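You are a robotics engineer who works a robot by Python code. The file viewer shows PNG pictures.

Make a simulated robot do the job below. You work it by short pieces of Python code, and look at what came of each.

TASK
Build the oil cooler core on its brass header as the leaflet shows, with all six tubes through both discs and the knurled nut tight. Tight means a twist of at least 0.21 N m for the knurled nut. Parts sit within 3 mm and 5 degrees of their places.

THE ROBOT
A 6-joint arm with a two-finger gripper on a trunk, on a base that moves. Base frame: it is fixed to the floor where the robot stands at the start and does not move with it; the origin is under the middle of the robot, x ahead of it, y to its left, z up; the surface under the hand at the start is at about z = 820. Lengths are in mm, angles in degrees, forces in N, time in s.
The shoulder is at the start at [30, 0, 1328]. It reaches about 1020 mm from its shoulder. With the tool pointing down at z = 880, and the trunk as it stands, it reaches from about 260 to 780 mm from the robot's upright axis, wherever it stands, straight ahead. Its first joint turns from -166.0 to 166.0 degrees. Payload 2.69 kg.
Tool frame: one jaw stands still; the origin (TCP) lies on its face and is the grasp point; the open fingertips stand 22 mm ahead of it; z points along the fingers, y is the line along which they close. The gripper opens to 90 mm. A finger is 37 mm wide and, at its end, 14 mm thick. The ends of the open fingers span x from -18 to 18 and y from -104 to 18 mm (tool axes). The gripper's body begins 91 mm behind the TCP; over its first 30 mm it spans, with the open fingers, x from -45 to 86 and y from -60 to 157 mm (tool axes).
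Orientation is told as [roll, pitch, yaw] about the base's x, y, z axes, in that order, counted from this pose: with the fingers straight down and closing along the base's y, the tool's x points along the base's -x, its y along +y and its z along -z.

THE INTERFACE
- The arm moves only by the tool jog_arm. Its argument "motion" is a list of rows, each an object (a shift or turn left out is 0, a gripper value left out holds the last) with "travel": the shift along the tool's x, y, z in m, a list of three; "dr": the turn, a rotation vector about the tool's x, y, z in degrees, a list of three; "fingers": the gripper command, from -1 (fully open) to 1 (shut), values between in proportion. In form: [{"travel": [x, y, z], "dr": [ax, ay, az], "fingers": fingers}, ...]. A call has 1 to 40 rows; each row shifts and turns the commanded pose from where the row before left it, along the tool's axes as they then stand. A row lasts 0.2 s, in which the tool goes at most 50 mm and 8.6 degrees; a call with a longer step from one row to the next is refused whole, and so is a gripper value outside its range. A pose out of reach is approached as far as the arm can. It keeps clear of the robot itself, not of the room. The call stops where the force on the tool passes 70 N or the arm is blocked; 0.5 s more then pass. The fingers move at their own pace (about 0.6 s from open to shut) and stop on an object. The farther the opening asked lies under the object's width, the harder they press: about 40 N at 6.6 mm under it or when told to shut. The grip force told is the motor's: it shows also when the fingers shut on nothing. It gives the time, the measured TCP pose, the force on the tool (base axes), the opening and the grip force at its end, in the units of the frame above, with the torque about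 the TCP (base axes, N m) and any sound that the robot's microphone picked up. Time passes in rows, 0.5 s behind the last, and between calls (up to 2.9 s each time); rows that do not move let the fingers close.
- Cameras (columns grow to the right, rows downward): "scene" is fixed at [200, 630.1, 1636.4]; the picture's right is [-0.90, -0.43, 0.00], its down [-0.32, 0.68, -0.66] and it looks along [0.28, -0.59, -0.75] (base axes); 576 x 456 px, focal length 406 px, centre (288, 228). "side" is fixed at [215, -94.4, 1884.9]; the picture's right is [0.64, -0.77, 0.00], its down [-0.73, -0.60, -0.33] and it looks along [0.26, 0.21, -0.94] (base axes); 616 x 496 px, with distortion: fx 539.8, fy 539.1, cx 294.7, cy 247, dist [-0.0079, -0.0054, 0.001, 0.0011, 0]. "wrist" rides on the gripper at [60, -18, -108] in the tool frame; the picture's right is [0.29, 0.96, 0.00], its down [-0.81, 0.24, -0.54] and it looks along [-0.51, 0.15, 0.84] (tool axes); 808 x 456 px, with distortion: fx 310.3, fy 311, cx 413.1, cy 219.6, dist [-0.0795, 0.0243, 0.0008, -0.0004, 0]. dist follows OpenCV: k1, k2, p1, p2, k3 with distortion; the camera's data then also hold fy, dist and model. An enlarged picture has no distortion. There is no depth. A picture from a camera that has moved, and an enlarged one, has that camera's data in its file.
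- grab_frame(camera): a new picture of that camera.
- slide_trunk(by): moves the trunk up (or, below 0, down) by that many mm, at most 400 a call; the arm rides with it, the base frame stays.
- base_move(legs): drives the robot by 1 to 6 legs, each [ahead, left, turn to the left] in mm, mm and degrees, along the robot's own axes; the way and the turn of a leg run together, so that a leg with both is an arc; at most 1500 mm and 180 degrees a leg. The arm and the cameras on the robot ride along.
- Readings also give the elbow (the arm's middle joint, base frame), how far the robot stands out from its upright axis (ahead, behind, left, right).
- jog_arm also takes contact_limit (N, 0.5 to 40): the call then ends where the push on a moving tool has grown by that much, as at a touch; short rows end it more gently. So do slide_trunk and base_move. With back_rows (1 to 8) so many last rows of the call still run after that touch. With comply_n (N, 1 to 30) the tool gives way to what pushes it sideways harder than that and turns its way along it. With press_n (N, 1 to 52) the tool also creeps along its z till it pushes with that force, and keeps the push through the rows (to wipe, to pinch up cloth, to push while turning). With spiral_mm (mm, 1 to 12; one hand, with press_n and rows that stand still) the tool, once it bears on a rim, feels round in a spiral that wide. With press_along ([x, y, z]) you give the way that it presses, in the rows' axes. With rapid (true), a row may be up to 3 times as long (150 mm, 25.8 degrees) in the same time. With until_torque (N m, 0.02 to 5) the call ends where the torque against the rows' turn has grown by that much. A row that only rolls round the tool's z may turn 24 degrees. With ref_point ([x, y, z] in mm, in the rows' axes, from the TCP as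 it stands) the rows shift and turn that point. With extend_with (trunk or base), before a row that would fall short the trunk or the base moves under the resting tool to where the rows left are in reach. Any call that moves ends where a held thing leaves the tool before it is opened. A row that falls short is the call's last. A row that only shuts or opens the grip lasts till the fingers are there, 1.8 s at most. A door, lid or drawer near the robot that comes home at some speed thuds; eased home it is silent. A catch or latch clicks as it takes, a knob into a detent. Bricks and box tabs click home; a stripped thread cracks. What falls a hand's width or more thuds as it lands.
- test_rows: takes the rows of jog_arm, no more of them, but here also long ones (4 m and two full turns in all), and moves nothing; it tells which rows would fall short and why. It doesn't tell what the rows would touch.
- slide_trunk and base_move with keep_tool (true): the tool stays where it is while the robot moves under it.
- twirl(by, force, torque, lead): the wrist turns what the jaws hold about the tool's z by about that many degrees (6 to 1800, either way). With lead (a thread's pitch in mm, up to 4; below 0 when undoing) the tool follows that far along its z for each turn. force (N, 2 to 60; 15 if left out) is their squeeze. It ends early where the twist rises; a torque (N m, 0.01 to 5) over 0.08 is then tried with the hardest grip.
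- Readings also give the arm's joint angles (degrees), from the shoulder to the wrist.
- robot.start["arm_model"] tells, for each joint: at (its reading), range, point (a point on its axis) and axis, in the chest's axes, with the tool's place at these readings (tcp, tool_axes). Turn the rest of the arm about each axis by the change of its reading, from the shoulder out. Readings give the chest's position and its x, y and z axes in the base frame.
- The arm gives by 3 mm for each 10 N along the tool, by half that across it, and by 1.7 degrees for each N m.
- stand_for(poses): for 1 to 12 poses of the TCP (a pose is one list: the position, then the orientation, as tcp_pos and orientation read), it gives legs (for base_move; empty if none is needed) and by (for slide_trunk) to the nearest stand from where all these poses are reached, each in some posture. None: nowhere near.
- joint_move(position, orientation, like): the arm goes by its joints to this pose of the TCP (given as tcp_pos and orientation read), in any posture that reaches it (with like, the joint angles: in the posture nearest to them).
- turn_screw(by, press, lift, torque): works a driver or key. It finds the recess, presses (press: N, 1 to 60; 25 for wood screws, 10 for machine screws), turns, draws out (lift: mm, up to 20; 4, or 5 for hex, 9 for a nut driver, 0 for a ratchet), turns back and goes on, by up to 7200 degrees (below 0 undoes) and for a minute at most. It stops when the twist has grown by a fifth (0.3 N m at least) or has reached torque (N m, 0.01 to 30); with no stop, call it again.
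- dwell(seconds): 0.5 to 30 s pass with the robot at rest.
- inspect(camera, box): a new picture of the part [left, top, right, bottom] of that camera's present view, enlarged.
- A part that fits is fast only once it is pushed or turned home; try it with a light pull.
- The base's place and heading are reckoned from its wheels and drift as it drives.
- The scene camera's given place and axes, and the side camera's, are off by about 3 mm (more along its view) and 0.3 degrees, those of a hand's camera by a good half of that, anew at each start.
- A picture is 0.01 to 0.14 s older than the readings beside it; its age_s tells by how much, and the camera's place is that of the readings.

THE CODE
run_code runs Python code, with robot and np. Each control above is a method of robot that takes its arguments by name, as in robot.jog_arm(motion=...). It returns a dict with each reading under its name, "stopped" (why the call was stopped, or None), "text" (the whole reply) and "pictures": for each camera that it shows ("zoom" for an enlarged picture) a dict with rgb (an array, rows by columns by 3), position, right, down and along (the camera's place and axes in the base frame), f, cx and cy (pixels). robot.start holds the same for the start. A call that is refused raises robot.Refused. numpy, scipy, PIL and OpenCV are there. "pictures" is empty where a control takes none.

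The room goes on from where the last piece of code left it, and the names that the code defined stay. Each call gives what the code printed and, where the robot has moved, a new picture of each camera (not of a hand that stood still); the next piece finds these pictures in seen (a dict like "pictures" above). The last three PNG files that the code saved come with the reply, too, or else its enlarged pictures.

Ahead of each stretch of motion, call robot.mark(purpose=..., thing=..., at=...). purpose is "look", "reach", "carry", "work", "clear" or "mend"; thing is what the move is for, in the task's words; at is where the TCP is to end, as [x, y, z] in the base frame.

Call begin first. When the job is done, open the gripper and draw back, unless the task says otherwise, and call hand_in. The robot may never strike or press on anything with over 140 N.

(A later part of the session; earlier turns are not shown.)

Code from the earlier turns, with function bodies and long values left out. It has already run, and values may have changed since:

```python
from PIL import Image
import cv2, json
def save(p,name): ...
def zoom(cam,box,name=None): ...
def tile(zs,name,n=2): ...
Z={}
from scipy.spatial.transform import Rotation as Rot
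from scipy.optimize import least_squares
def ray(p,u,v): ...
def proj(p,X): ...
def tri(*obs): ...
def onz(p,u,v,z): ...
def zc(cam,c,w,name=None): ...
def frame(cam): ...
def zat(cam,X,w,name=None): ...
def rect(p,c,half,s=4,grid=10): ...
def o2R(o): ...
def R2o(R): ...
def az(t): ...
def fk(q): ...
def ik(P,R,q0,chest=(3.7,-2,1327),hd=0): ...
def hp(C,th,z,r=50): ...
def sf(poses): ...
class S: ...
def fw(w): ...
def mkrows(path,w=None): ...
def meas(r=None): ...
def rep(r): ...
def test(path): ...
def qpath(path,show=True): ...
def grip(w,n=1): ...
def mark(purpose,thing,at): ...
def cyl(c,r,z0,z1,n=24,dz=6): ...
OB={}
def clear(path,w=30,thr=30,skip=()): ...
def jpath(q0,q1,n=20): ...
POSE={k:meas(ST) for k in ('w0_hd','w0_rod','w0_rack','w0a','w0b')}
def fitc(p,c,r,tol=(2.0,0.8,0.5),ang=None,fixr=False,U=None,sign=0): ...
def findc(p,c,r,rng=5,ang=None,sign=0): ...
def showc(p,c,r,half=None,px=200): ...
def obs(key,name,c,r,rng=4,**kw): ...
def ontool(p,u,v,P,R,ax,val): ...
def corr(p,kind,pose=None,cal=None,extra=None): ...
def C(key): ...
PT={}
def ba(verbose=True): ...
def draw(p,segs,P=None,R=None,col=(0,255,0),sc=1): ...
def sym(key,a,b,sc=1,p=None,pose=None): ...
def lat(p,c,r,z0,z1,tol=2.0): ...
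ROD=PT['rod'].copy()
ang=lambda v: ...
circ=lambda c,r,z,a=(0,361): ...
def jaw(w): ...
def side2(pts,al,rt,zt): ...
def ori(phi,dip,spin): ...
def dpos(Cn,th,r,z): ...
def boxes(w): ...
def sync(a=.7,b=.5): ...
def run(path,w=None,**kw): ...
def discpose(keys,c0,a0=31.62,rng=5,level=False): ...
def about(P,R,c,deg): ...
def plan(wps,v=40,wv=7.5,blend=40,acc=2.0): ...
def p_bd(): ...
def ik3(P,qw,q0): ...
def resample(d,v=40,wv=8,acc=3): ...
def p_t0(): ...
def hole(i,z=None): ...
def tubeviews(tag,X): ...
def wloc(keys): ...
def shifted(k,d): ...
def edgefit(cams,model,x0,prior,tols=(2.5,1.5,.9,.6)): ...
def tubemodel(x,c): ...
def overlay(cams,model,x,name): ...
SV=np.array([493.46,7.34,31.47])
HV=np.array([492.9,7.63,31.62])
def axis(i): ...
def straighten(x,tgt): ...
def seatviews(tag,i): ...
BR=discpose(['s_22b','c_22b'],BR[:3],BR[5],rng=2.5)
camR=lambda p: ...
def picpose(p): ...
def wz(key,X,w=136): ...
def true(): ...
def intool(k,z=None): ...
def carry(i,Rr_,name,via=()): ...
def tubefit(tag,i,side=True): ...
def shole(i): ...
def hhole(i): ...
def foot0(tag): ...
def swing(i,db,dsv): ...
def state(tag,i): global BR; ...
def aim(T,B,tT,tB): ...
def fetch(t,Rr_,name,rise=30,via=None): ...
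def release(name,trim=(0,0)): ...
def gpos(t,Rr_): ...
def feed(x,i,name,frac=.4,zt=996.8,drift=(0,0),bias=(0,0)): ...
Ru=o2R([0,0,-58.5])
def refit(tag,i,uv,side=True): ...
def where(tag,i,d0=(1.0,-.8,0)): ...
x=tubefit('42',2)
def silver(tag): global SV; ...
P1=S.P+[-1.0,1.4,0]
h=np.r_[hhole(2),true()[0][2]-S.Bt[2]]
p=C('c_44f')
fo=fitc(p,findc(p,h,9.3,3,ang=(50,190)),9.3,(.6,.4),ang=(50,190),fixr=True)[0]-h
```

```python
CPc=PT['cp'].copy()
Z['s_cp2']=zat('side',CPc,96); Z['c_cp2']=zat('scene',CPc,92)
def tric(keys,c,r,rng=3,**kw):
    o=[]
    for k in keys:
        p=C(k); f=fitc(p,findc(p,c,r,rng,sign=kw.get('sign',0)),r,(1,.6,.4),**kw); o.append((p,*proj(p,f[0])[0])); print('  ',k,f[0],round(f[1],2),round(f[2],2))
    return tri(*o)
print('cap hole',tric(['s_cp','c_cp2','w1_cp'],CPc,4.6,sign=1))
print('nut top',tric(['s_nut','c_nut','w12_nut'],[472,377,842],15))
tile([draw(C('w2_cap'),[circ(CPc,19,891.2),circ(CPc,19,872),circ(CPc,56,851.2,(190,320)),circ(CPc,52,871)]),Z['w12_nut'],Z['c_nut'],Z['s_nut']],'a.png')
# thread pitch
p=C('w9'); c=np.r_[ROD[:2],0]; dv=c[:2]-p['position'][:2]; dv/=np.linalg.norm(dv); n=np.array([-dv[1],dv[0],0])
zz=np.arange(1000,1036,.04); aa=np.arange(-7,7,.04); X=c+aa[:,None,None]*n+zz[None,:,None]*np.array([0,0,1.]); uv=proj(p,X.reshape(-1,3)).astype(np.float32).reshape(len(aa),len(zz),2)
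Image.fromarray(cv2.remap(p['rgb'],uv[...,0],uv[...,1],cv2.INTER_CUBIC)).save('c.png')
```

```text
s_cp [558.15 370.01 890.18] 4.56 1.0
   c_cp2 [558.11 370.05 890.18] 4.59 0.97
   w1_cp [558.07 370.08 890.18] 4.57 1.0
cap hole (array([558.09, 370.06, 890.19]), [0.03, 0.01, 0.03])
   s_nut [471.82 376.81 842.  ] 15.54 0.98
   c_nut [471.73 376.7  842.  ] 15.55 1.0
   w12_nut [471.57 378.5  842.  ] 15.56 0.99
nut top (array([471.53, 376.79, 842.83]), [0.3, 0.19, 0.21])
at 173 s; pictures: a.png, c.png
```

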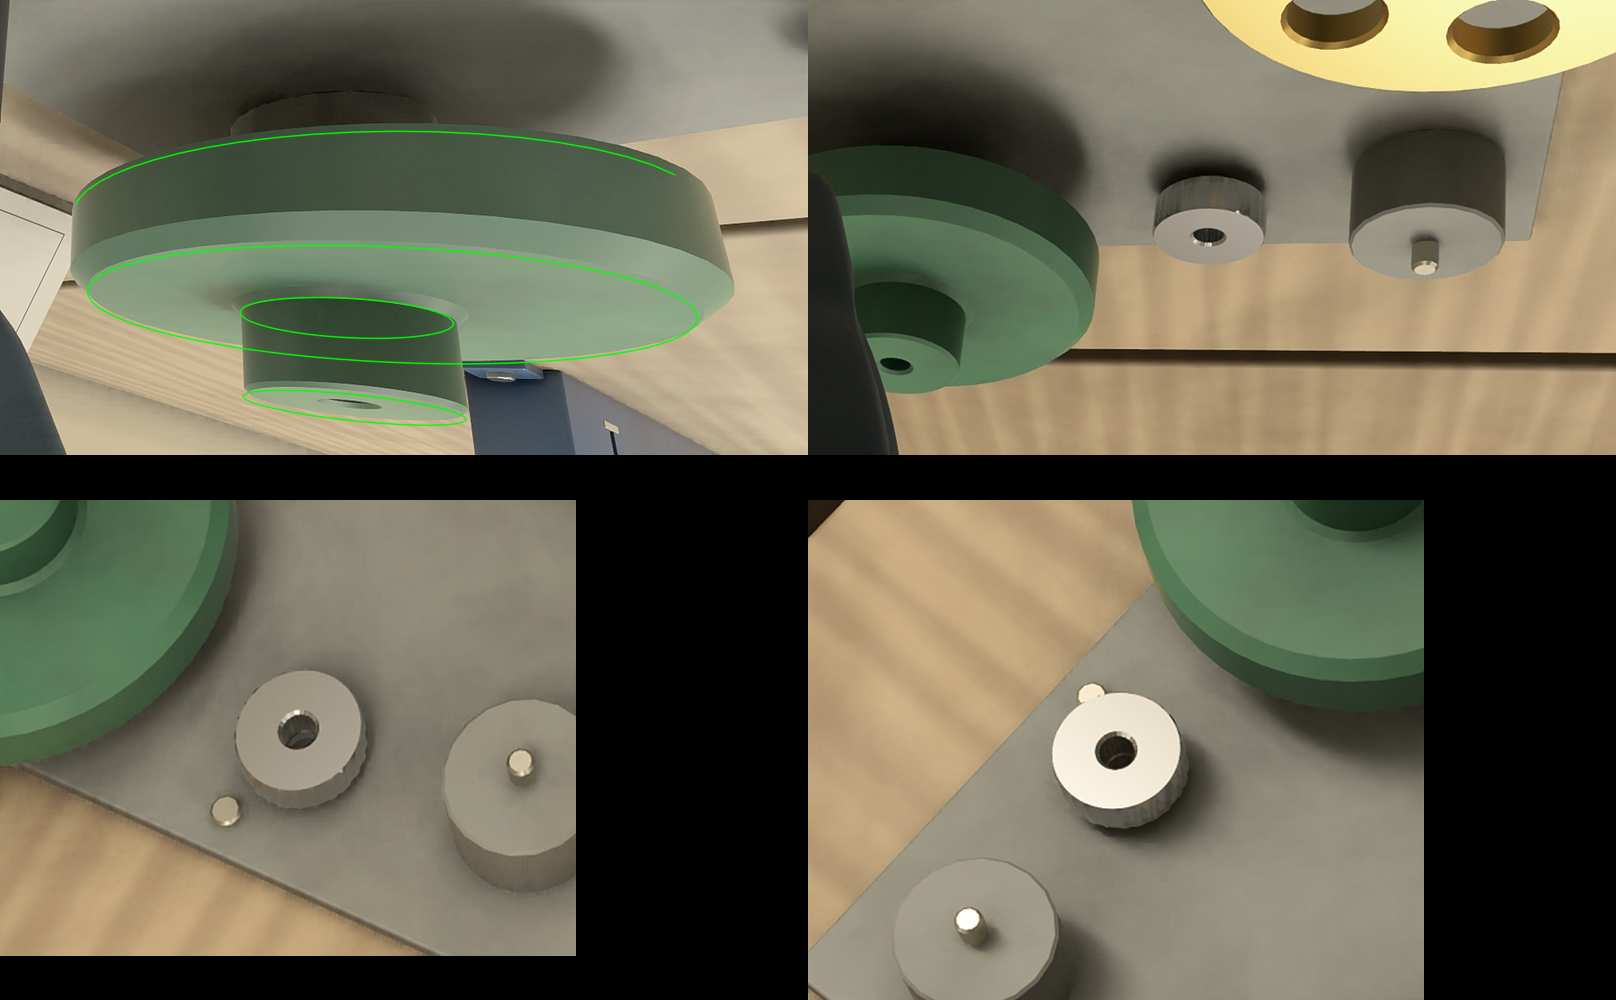

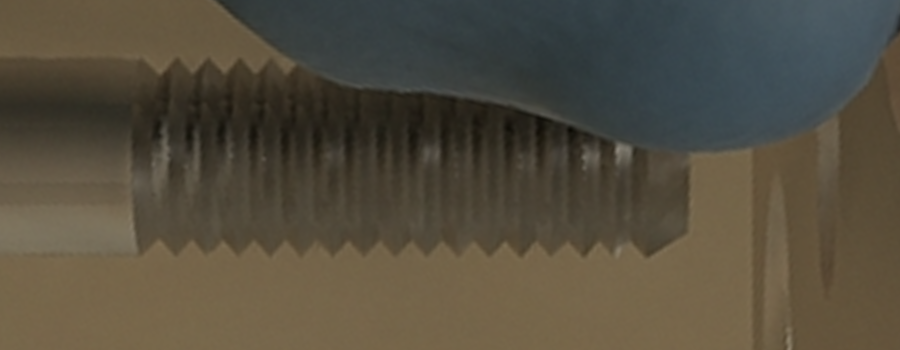

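```python
NUT=np.array([471.55,376.8,842.8])
S.P=S.P+[.4,-.6,-1.2]
Rc=o2R([0,0,-40]); G=np.r_[CPc[:2],894.8]+Rc[:,1]*20.8
path=plan([(S.P+[-4,8,20],None),(G+Rc[:,1]*4+[-20,-90,85],Rc),(G+Rc[:,1]*4+[0,0,45],Rc),(G+Rc[:,1]*3.5+[0,0,12],Rc),(G,Rc)],blend=[10,50,22,6,0],acc=3)
OB['cap']=np.vstack([cyl(CPc,56,850,868),cyl(CPc,19.3,872,891)]); OB['tubes']=np.zeros((1,3))
clear(path[:3],27,25); clear(path[3:],52,40); t=robot.test_rows(motion=mkrows(path))['text']; print(t); assert t.startswith('every')
mark('reach','green cap',G)
r=run(path,lambda i,n:27 if i<3 else 52)
wz('w46',CPc,260); P,R=POSE['w46']; p=C('w46'); c=fitc(p,findc(p,CPc,4.6,4,sign=1),4.6,(.6,.4),sign=1); print(c,(c[0]-P)@R,P-S.P)
Z['s_46']=zat('side',BR[:3],80); Z['c_46']=zat('scene',[*ROD[:2],930],105); Z['c_46c']=zat('scene',CPc,80)
tile([Z['w46'],Z['c_46c'],Z['s_46'],Z['c_46']],'a.png')
```

```text
clearance {('rod', 'ff'): (13.3, 0), ('rod', 'ff2'): (9.8, 0), ('spB', 'ff'): (19.0, 0), ('bdA', 'ff'): (5.8, 0), ('bdA', 'mf'): (4.4, 0)}
clearance {('bdA', 'ff'): (38.3, 0), ('bdA', 'mf'): (14.9, 0), ('bdA', 'mf1'): (33.2, 0), ('cap', 'ff'): (1.6, 10), ('cap', 'mf'): (3.9, 10), ('cap', 'mf1'): (12.6, 10), ('cap', 'ff2'): (28.8, 10), ('cap', 'mf2'): (33.8, 10)}
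every row is in reach
t 176.5 stop None tcp [569.7 385.8 893.3] o [-0.2, -0.1, -40.2] err [-1.77 -0.16 -1.5 ] [-0.22  0.05 -0.2 ] 
  F [-0.5, 0.0, 0.5] T [-0.01, 0.01, -0.01] w 51.8 gf 0.1 q [-35.6, 73.2, 0.0, 69.2, -0.2, 37.5, 75.9] chest [5.0, 3.2, 1327.5]
   {"joints allow a turn about the tool's z of": [90.0, -240.0]}
(array([556.87, 369.61, 890.18]), np.float64(4.512026691702406), 1.0) [ -0.31 -20.6    3.31] [-1.55 -0.4  -1.38]
at 176 s; pictures: scene, wrist, side, a.png
```

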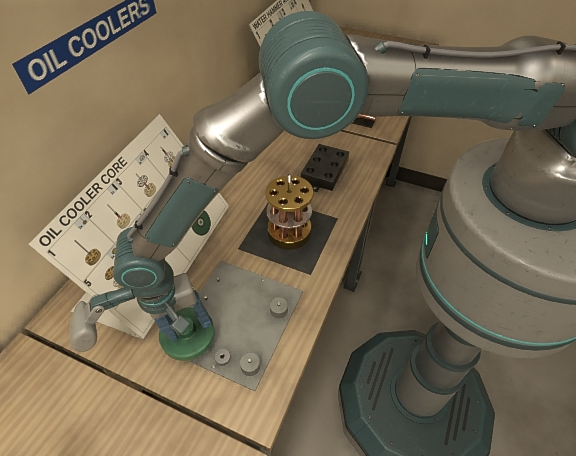

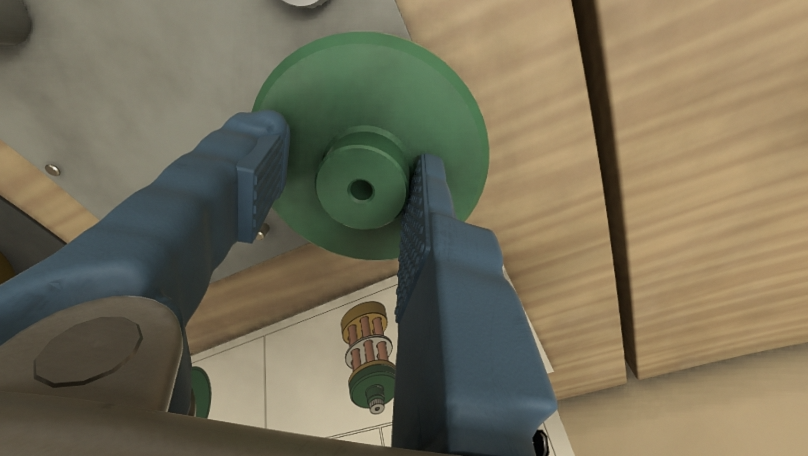

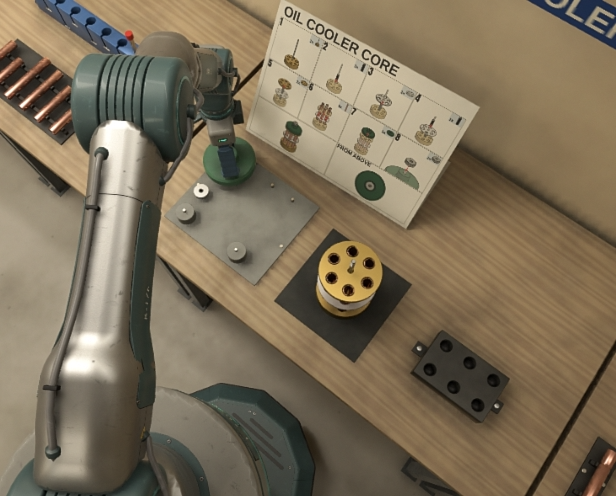

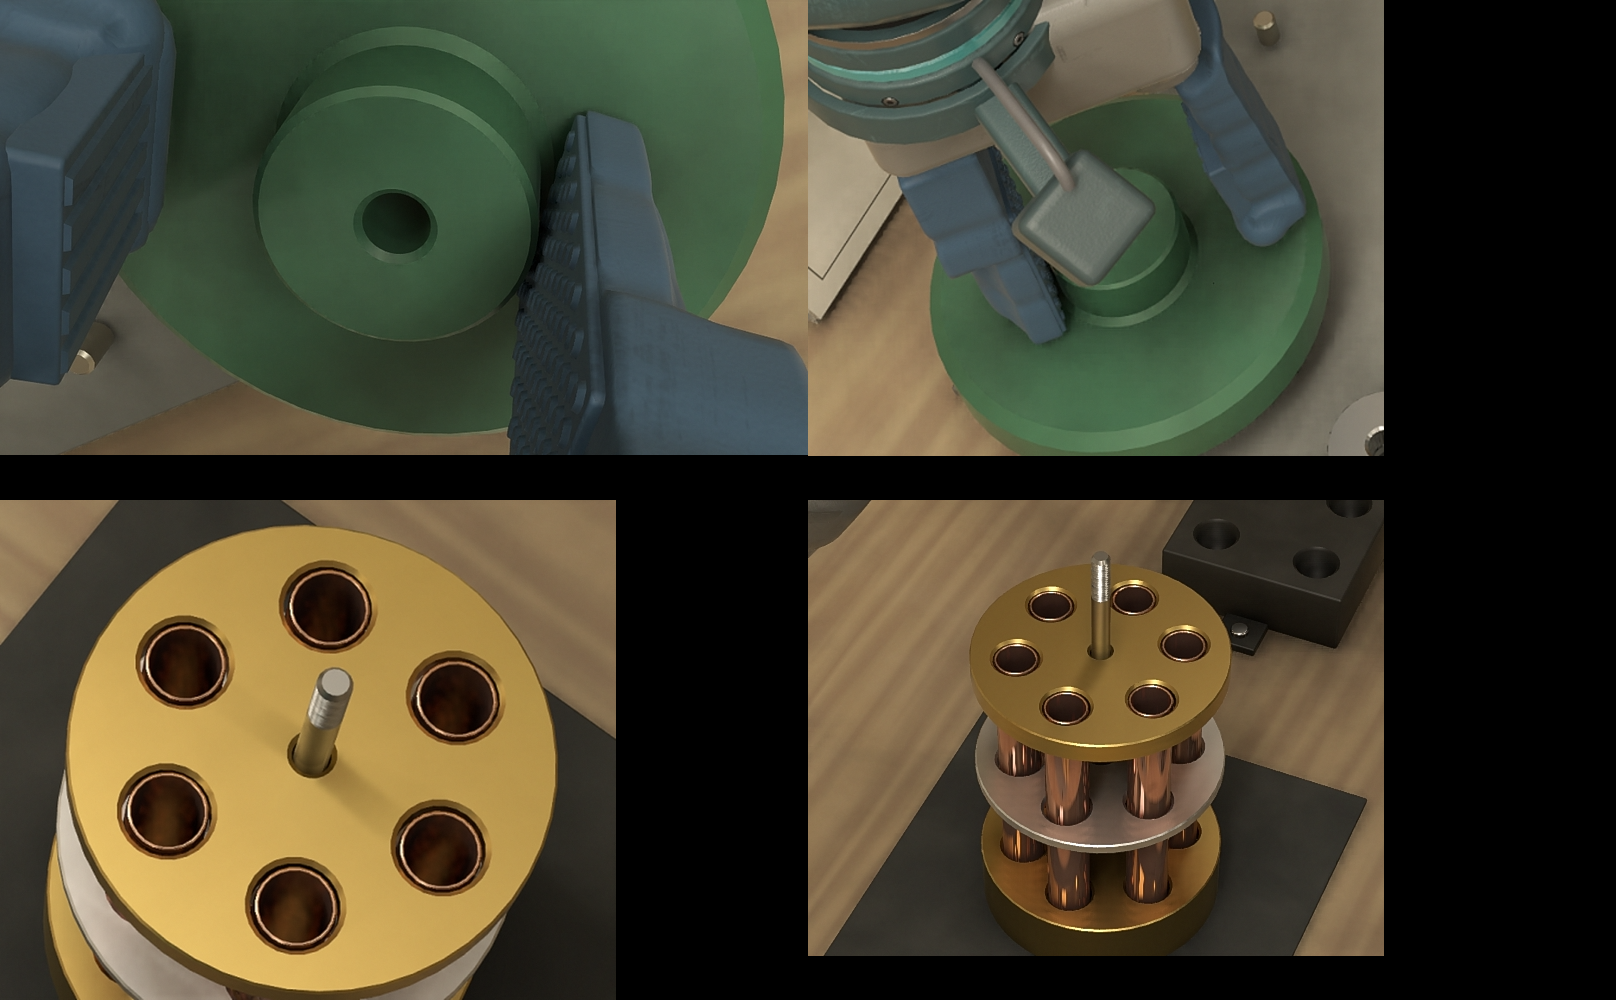

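```python
for i in range(6):
    o=[]
    for k in ('s_46','c_46'):
        p=C(k); f=fitc(p,findc(p,hole(i,974.3),8.35,2,sign=1),8.35,(.5,.4),sign=1); o.append((p,*proj(p,f[0])[0]))
    X,e=tri(*o); print('tube',i,X-np.r_[hhole(i),0],e)
print('rod',fitc(C('s_46'),ROD,3.0,(.6,.4)))
grip(20,2)
H=np.r_[ROD[:2],1079]+Rc[:,1]*19.8
mark('carry','green cap',H)
r=run([(S.P+[0,0,3],S.R),(S.P+[0,0,10],S.R)])
wz('w47',CPc,260); P,R=POSE['w47']; p=C('w47'); c=fitc(p,findc(p,P+R@[0,-20,4],4.6,4,sign=1),4.6,(.6,.4),sign=1); print(c,(c[0]-P)@R,P-S.P)
Z['c_47']=zat('scene',CPc,80); Z['s_47']=zat('side',CPc,80); tile([Z['w47'],Z['c_47'],Z['s_47']],'a.png')
```

```text
tube 0 [  0.36  -0.03 974.08] [0.06, 0.06]
tube 1 [  0.23   0.09 974.07] [0.06, 0.06]
tube 2 [  0.51   0.17 974.1 ] [0.03, 0.03]
tube 3 [  0.29   0.07 974.1 ] [0.01, 0.01]
tube 4 [ -0.03  -0.02 974.13] [0.01, 0.01]
tube 5 [  0.36  -0.08 974.09] [0.05, 0.05]
rod (array([ 492.74,    7.58, 1029.02]), np.float64(2.986622135581343), 1.0)
t 177.2 stop None tcp [569.5 385.9 893.7] o [-0.3, -0.1, -40.2] err [-1.97 -0.06 -1.1 ] [-0.29  0.12 -0.2 ] 
  F [-1.2, -2.1, 0.6] T [-0.01, 0.0, 0.01] w 36.4 gf 40.7 q [-35.6, 73.3, 0.0, 69.0, -0.2, 37.8, 75.9] chest [4.8, 3.0, 1327.5]
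   {'mean force': [-1.16, -0.69, 0.23], "joints allow a turn about the tool's z of": [90.0, -240.0]}
t 178.0 stop None tcp [570.5 386.1 903.5] o [-0.2, -0.1, -40.2] err [-0.97  0.14 -1.3 ] [-0.22  0.05 -0.2 ] 
  F [0.4, 0.1, -2.2] T [0.04, 0.0, -0.02] w 36.4 gf 40.2 q [-35.6, 72.1, 0.0, 69.9, -0.2, 37.9, 75.9] chest [5.1, 3.4, 1327.5]
   {"joints allow a turn about the tool's z of": [90.0, -240.0]}
(array([559.3 , 371.91, 899.86]), np.float64(4.535931868377035), 1.0) [ -0.6  -19.13   4.  ] [-0.3   0.98 -1.  ]
at 178 s; pictures: scene, wrist, side, a.png
```

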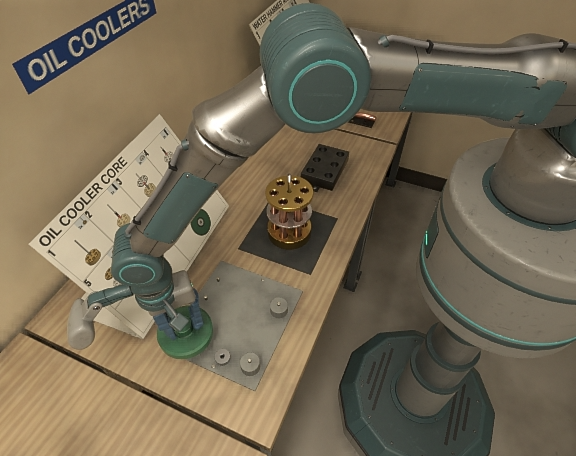

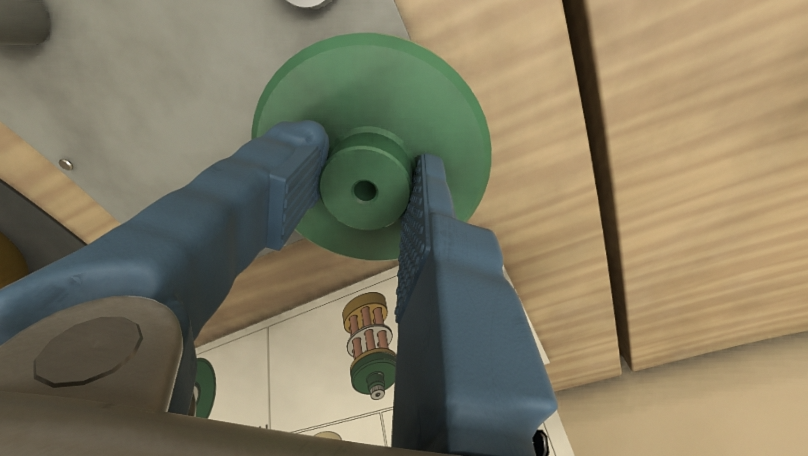

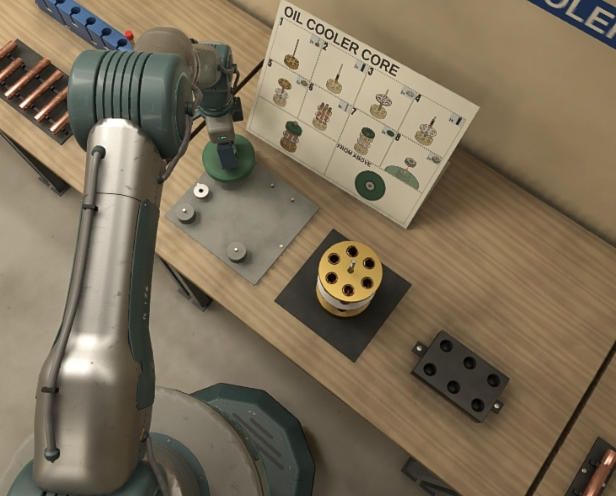

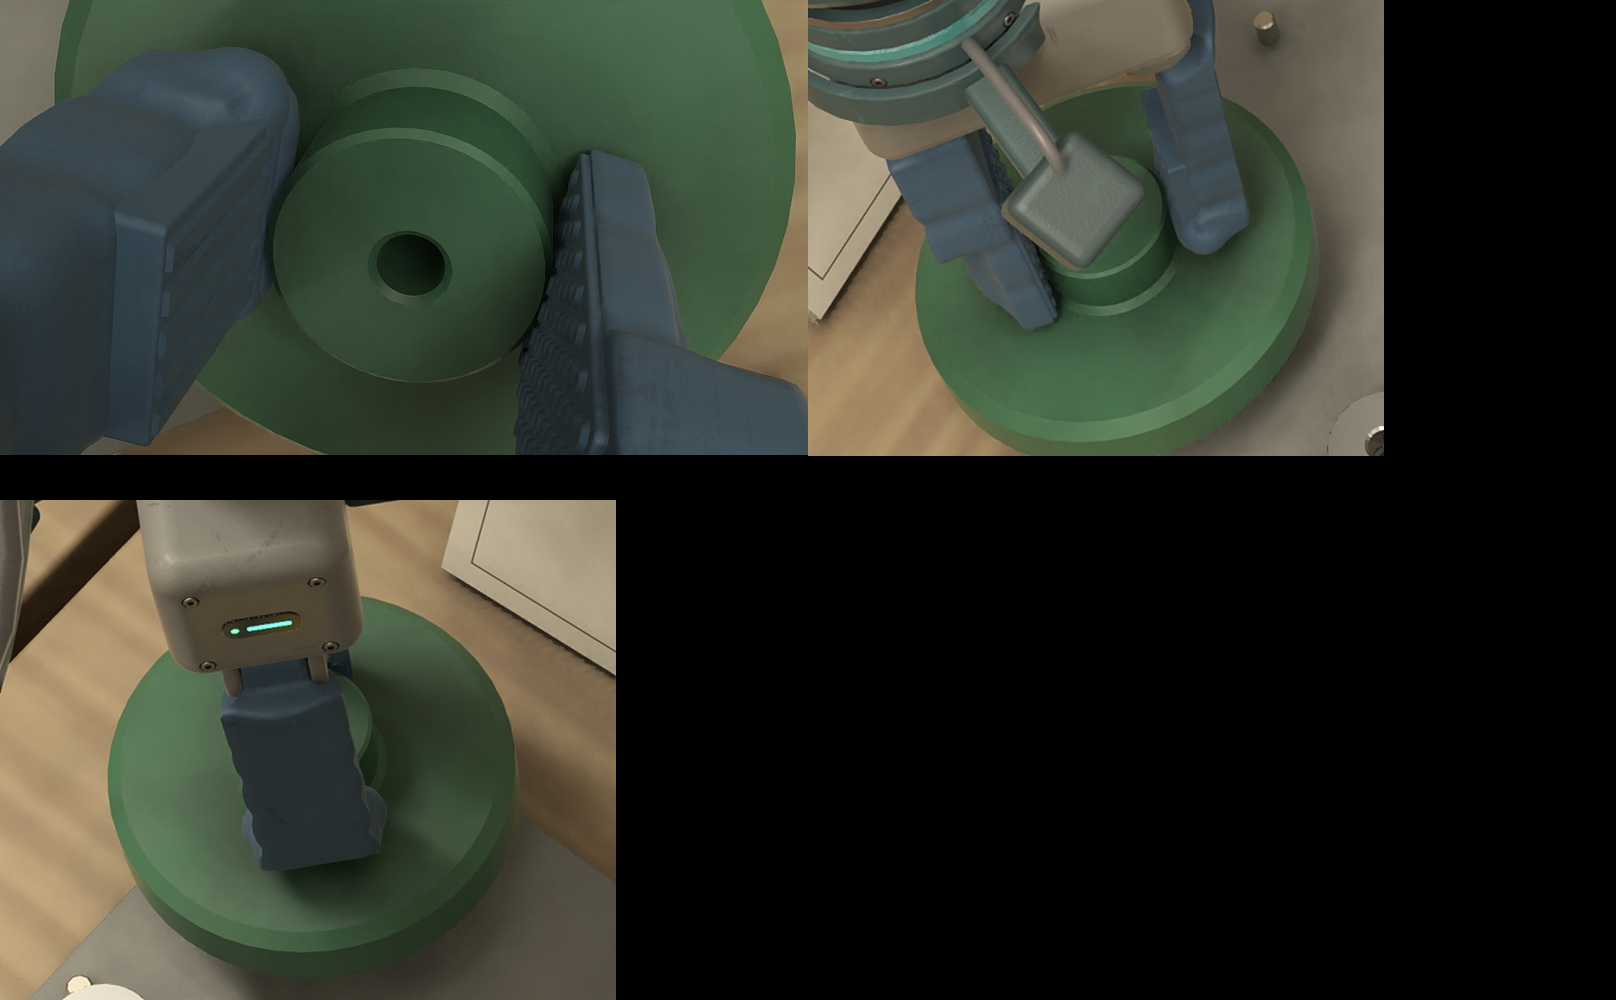

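```python
H=np.r_[ROD[:2],1079]+Rc[:,1]*19.3+Rc[:,0]*.4-[.4,.2,0]
path=plan([(S.P+[0,0,45],None),(H+[18,105,10],None),(H+[0,0,10],None),(H,None)],blend=[25,30,7,0],acc=3,v=38)
print([(round(np.linalg.norm((p-r[:,1]*19.3-ROD)[:2])),round(p[2]-43.5)) for p,r in path])
r=run(path); P,R=true(); X=P+R@[-.4,-19.2,3.5]
wz('w48',X+[0,0,-20],420); Z['c_48']=zat('scene',X-[0,0,30],85); Z['s_48']=zat('side',X-[0,0,30],96)
def capmodel(x,c):
    M=Rot.from_rotvec([x[3],x[4],0],degrees=True).as_matrix(); o=x[:3]; d=c['position']-o; a0=np.degrees(np.arctan2(d[1],d[0])); X=[];N=[]
    rings=[(4.57,39,0,360,15),(17.7,40,0,360,8),(52,20,0,360,5),(56,16,a0-80,a0+80,5)]+([(56,0,a0-70,a0+70,5)] if d[2]>400 else [])
    for r_,z,a,b,st in rings:
        for t in np.arange(0,round(b-a),st)+a: X.append(o+M@(r_*az(t)+[0,0,z])); N.append(M@az(t+90))
    return np.array(X),np.array(N)
x0=np.r_[X+[1,0,-39],0,0]
xc,q=edgefit([C('c_48'),C('s_48')],capmodel,x0,np.array([.05,.05,.05,.05,.05])); print('fixed',xc,q,xc[:2]-ROD[:2])
xw,q=edgefit([C('w48')],capmodel,x0,np.array([.05,.05,.05,.05,.05])); print('wrist',xw,q,xw[:2]-ROD[:2],R2o(R))
xr,q=edgefit([C('c_cp2'),C('s_cp')],capmodel,np.r_[CPc-[0,0,39],0,0],np.full(5,.05)); print('check at rest',xr-np.r_[CPc-[0,0,39],0,0],q)
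overlay([C('w48'),C('c_48'),C('s_48'),C('c_48')],capmodel,xc,'a.png')
```

```text
[(370, 868), (369, 886), (355, 913), (322, 931), (289, 949), (256, 966), (223, 984), (189, 1002), (156, 1019), (123, 1036), (86, 1045), (49, 1046), (17, 1046), (1, 1042), (1, 1036)]
t 182.1 stop None tcp [ 505.    23.  1077.9] o [-0.2, 0.0, -40.2] err [ 0.48  0.52 -1.1 ] [-0.15  0.13 -0.2 ] 
  F [0.8, 0.1, -3.5] T [0.03, 0.0, 0.01] w 36.4 gf 39.4 q [-2.8, 35.6, 0.0, 117.8, -0.3, 26.6, 43.2] chest [4.6, 0.3, 1328.2]
   {"joints allow a turn about the tool's z of": [130.0, -210.0]}
fixed [ 493.58    7.11 1035.88   -0.32   -0.07] 0.8178694158075601 [ 0.76 -0.54]
wrist [ 493.11    6.78 1035.39   -0.29    0.05] 0.7291666666666666 [ 0.29 -0.86] [ -0.08   0.05 -40.1 ]
check at rest [ 0.21 -0.02  0.15  0.01 -0.35] 0.7582417582417582
at 182 s; pictures: scene, wrist, side, a.png
```

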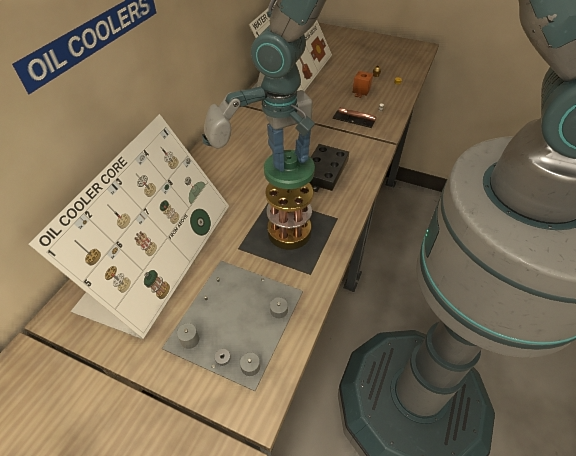

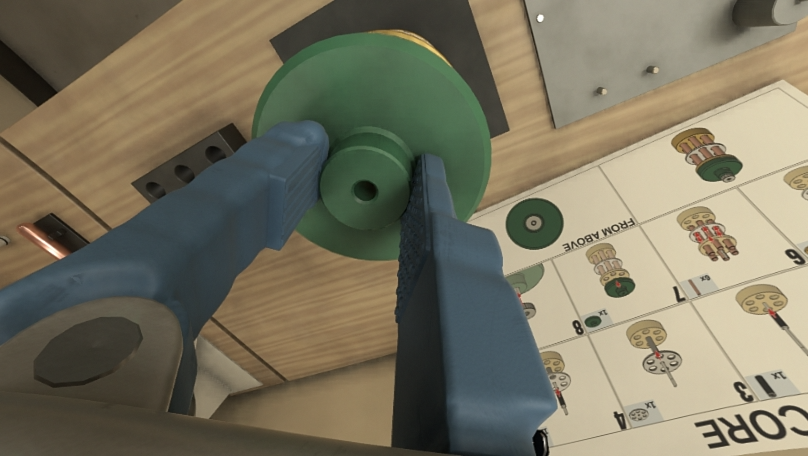

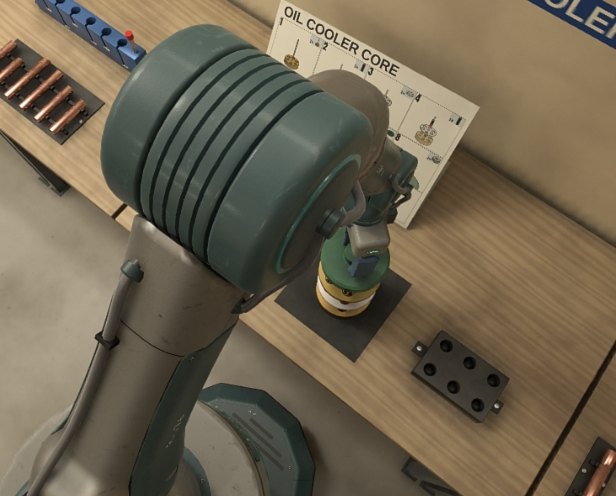

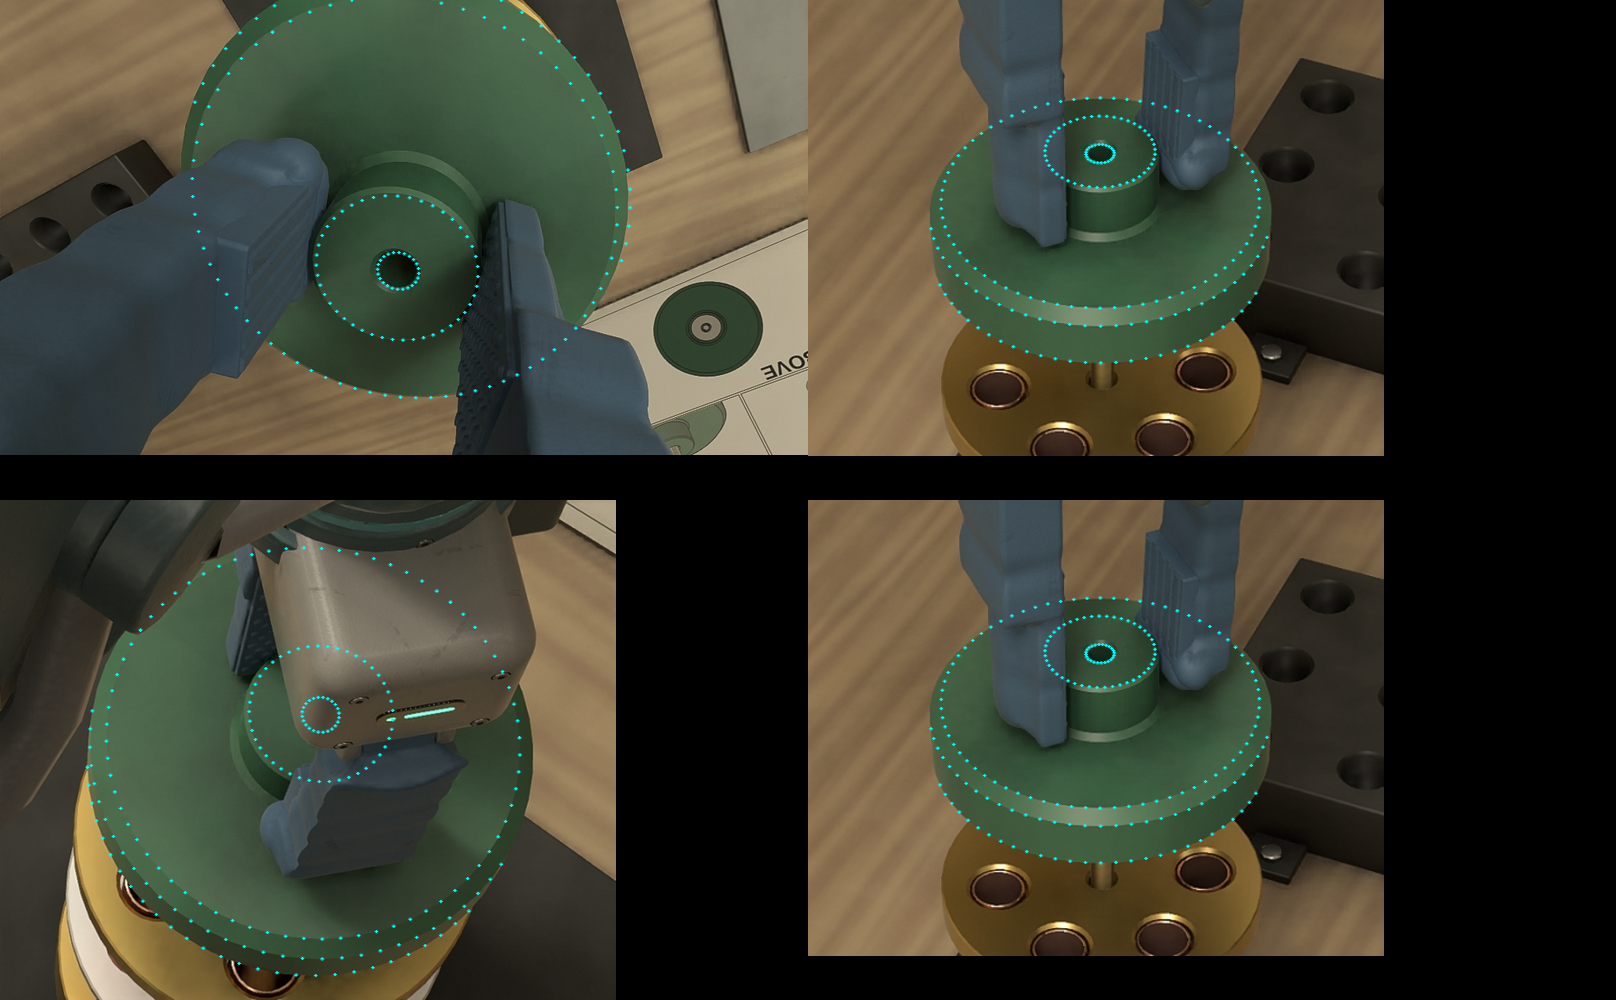

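```python
R1=Rot.from_rotvec([.25,0,0],degrees=True).as_matrix()@S.R
P1=S.P+[-.6,.3,-5]; P2=np.r_[P1[:2],1079-60.5-1.2]
mark('carry','green cap',P2)
r=run([(P1,R1)]+[(P1+(P2-P1)*u,R1) for u in np.linspace(0,1,9)[1:]],contact_limit=8)
P,R=true(); X=P+R@[-.4,-19.2,3.5]
wz('w49',X+[0,0,-20],420); Z['c_49']=zat('scene',X-[0,0,30],85); Z['s_49']=zat('side',X-[0,0,30],96)
xc,q=edgefit([C('c_49'),C('s_49')],capmodel,np.r_[ROD[:2],X[2]-39,0,0],np.full(5,.05)); print('fixed',xc,q,xc[:2]-ROD[:2])
tile([Z['w49'],Z['c_49']],'a.png')
```

```text
t 185.4 stop stopped in row 9: the force on the tool changed by as much as was asked; the commanded pose now lies on the row's line, as far along as the tool got tcp [ 502.9   22.8 1018. ] o [-0.1, 0.1, -40.2] err [-1.02  0.02  0.7 ] [-0.26  0.14 -0.2 ] 
  F [1.6, -1.8, -1.3] T [0.01, -0.05, 0.04] w 36.4 gf 40.0 q [-2.9, 43.1, 0.0, 117.2, -0.4, 19.6, 43.3] chest [4.9, -0.1, 1328.2]
   {"joints allow a turn about the tool's z of": [130.0, -210.0], 'stopped in row 9': "the force on the tool changed by as much as was asked; the commanded pose now lies on the row's line, as far along as the tool got"}
fixed [492.24   7.89 975.56  -0.4   -0.24] 0.7413793103448276 [-0.58  0.25]
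at 185 s; pictures: scene, wrist, side, a.png
```

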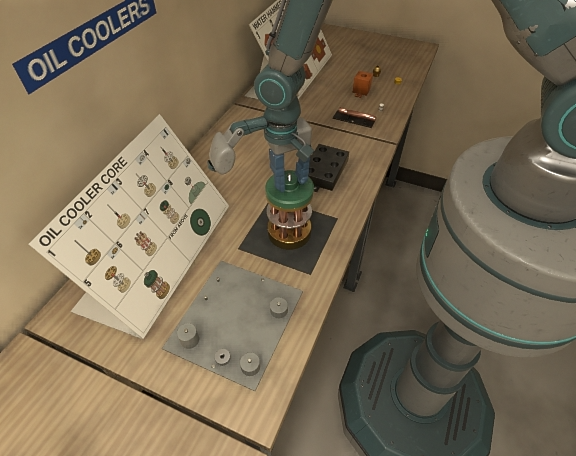

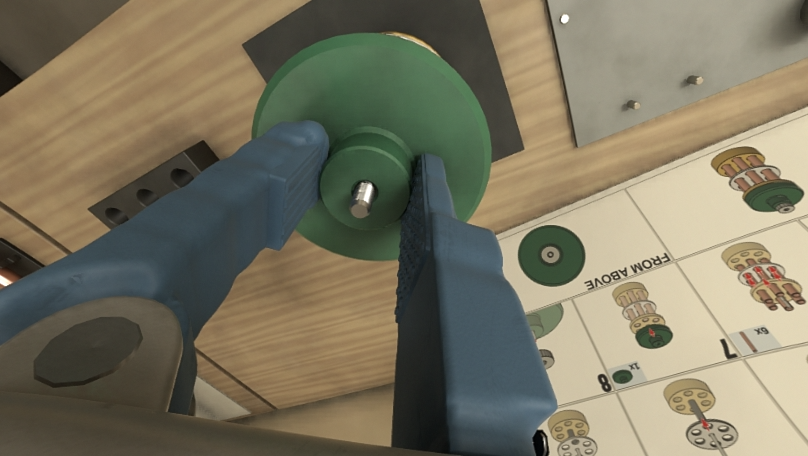

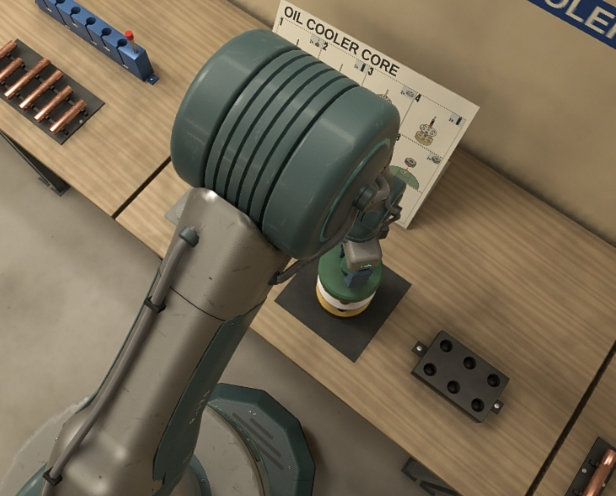

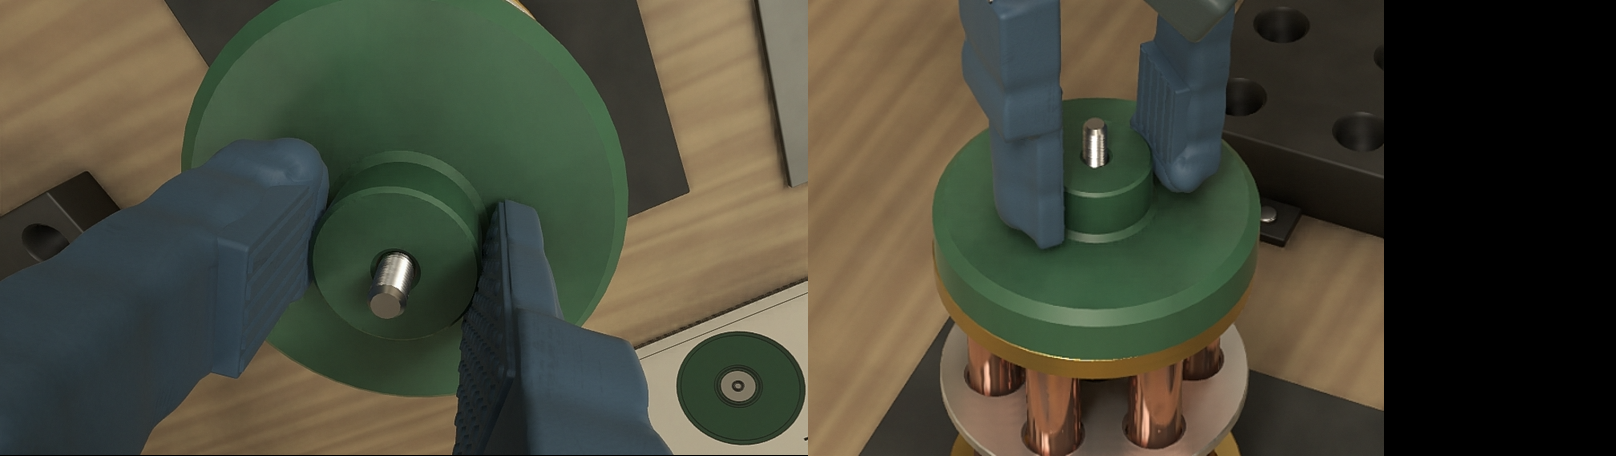

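```python
import inspect as I
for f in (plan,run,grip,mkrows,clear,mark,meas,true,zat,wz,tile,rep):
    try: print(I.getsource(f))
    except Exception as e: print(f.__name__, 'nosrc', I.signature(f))
print(S.P,R2o(S.R)); print(OB)
print({k:v for k,v in S.last.items() if k not in('pictures','text')})
print(robot.twirl.__doc__)
```

```text
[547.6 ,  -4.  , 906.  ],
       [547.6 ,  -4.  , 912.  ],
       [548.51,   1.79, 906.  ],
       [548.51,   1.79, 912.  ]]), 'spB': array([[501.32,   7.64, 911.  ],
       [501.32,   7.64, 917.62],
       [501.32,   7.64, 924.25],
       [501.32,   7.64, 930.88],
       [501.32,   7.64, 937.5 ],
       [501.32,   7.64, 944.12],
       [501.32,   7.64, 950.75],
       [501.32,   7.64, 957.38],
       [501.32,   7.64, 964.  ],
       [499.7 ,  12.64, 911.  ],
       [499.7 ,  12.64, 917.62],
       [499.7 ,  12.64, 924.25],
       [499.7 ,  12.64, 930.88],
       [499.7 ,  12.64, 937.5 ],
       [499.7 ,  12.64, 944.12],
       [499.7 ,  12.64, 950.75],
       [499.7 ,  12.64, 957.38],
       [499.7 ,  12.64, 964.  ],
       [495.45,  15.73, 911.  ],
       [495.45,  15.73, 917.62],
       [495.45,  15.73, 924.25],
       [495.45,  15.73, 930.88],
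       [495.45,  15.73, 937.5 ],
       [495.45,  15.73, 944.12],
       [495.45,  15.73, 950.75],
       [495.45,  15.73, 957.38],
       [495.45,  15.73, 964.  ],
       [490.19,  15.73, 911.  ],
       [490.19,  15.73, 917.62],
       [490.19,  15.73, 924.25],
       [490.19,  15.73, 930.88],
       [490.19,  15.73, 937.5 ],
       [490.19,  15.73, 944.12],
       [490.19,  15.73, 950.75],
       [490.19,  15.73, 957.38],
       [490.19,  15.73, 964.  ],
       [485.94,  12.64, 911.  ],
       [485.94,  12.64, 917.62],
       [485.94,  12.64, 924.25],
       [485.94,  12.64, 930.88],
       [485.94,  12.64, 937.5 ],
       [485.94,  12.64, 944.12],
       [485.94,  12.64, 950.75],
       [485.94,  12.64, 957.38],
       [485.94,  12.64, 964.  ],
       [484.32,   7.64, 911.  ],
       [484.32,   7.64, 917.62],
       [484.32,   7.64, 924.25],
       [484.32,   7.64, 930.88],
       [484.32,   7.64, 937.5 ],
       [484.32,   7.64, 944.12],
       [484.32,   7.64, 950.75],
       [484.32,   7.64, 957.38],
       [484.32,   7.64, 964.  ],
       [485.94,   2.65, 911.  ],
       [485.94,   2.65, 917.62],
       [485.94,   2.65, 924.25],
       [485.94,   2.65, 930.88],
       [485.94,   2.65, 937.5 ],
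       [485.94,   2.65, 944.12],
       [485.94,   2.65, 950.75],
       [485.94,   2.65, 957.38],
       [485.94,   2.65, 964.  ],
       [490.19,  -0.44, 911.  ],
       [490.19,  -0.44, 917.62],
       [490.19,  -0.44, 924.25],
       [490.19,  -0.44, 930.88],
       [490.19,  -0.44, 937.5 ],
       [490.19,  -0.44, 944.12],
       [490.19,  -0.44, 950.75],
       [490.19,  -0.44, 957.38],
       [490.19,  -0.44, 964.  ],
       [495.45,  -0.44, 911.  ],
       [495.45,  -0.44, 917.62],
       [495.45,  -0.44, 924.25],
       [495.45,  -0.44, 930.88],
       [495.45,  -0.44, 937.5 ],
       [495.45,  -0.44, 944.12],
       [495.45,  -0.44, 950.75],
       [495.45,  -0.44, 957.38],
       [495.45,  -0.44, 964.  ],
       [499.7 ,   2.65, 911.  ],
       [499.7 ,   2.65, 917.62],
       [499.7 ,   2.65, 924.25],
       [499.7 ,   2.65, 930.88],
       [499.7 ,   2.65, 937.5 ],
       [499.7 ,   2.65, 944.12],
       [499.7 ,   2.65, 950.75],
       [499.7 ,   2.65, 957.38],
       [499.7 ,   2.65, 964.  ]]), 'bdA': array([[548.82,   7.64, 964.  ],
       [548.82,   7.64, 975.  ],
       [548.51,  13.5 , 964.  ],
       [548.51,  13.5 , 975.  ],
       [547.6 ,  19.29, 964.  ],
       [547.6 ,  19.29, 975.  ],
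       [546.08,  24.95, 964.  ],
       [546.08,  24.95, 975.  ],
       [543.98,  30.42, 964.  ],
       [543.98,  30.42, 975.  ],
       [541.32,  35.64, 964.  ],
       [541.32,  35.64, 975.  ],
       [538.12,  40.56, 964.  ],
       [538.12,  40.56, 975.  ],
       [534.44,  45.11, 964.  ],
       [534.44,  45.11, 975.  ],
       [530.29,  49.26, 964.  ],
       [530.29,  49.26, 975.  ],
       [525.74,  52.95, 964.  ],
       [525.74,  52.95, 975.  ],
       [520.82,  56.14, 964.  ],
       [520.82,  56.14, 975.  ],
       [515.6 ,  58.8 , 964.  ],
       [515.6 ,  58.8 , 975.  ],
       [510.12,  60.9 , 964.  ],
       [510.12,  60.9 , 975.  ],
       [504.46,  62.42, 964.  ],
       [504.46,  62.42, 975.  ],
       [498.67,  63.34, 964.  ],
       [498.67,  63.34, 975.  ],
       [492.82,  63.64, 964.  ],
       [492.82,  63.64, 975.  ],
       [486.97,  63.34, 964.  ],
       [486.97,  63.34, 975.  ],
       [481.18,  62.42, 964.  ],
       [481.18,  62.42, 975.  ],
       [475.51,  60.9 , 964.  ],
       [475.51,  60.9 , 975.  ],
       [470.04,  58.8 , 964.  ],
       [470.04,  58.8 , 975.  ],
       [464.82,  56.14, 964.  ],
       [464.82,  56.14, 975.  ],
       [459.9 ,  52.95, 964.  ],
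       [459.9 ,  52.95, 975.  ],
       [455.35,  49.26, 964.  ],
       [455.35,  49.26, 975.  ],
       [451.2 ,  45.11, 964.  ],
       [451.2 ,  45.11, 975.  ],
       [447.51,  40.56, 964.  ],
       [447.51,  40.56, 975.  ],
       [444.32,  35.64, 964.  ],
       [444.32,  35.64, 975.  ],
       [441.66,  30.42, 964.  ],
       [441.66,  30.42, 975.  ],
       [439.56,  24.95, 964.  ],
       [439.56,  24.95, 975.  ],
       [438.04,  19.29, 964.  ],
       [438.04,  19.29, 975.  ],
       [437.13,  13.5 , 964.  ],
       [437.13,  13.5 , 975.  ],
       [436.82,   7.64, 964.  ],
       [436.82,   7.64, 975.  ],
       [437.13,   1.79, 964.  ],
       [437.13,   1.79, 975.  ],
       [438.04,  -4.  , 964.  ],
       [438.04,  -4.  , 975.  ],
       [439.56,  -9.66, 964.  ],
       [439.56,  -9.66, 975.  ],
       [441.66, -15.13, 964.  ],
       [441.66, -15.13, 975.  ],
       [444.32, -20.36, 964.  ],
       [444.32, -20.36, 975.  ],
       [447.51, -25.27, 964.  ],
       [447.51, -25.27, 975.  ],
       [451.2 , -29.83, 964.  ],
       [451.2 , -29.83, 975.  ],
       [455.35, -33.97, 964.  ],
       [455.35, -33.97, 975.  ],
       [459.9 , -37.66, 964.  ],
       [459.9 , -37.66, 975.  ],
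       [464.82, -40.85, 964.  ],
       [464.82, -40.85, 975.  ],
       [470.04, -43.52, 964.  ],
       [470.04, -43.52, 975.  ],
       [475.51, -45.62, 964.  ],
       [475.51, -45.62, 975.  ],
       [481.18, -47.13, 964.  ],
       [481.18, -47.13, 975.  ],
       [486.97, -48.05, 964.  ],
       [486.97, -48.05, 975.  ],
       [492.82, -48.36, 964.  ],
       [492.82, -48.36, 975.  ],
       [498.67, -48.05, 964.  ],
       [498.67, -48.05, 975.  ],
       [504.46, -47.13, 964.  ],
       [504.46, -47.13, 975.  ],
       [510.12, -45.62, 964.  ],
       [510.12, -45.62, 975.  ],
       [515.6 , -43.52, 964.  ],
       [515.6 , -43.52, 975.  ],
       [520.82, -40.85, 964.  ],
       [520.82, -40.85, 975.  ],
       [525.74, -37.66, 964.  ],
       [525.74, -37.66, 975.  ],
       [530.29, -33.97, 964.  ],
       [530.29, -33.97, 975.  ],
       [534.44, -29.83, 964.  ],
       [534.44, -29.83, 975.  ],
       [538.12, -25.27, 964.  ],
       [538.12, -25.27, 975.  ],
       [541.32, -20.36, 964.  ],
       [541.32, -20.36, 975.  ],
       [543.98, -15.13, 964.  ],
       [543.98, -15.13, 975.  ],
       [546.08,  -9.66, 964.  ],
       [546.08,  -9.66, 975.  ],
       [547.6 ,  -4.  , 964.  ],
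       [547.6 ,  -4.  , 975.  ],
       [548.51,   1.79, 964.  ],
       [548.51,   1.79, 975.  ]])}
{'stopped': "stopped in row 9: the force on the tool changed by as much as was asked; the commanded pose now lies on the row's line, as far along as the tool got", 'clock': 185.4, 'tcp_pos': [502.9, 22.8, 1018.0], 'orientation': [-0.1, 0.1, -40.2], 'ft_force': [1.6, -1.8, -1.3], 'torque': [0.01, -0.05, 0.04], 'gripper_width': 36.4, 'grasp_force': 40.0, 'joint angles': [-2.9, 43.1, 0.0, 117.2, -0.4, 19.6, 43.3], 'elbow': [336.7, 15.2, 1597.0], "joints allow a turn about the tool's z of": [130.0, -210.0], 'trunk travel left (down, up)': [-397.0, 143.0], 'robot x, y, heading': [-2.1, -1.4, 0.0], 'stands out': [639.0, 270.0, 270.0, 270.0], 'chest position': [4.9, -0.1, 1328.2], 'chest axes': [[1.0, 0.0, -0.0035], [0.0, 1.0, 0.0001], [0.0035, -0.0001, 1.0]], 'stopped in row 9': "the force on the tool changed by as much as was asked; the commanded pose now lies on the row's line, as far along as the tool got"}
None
at 185 s; pictures: none, as the robot has not moved
```

```python
print(S.P,R2o(S.R)); print({k:(len(v),np.round(v.min(0)),np.round(v.max(0))) for k,v in OB.items()})
print(robot.start['arm_model'])
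```

```text
[ 503.92   22.78 1018.  ] [  0.19   0.16 -40.  ]
{'rod': (180, array([489.,   4., 856.]), array([ 497.,   11., 1030.])), 'hdr': (144, array([435., -49., 826.]), array([547.,  63., 857.])), 'leaf': (1260, array([652., -10., 825.]), array([ 832.,  419., 1088.])), 'table': (9625, array([ 305., -450.,  823.]), array([658., 594., 823.])), 'tubes': (1, array([0., 0., 0.]), array([0., 0., 0.])), 'cap': (192, array([502., 314., 850.]), array([614., 426., 891.])), 'spA': (90, array([484.,  -0., 854.]), array([501.,  16., 907.])), 'sdA': (120, array([437., -48., 906.]), array([549.,  64., 912.])), 'spB': (90, array([484.,  -0., 911.]), array([501.,  16., 964.])), 'bdA': (120, array([437., -48., 964.]), array([549.,  64., 975.]))}
{'at': [43.07, 38.95, 0.0, 93.6, -0.02, 47.33, -43.04], 'range': [[-164.0, 164.0], [-84.0, 118.0], [0.0, 0.0], [2.0, 147.0], [-164.0, 164.0], [-115.0, 115.0], [-172.0, 172.0]], 'point': [[26.9, 2.5, -172.4], [26.4, 2.9, 0.7], [82.1, -49.2, 95.6], [234.4, -191.6, 292.3], [318.5, -270.3, 240.8], [456.0, -398.8, 69.3], [456.3, -399.0, -0.7]], 'axis': [[0.0027, -0.0022, -1.0], [0.6829, 0.7305, 0.0003], [0.0, 0.0, 0.0], [0.6829, 0.7305, 0.0003], [0.54, -0.5046, -0.6736], [0.6827, 0.7307, -0.0001], [0.004, -0.0039, -1.0]], 'slides': [False, False, False, False, False, False, False], 'tcp': [457.0, -399.7, -168.7], 'tool_axes': [[-1.0, 0.0004, -0.004], [0.0004, 1.0, -0.0039], [0.004, -0.0039, -1.0]]}
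at 185 s; pictures: none, as the robot has not moved
```

```python
a=zat('scene',[492.8,7.6,1015],60); b=zat('wrist',[492.8,7.6,1015],260); c=zat('scene',[471.55,376.8,838],40); d=zat('side',[471.55,376.8,838],40)
tile([a,b,c,d],'a.png',2)
print([x['rgb'].shape for x in (a,b,c,d)])
```

```text
[(456, 576, 3), (455, 808, 3), (456, 576, 3), (500, 616, 3)]
at 185 s; pictures: a.png
```

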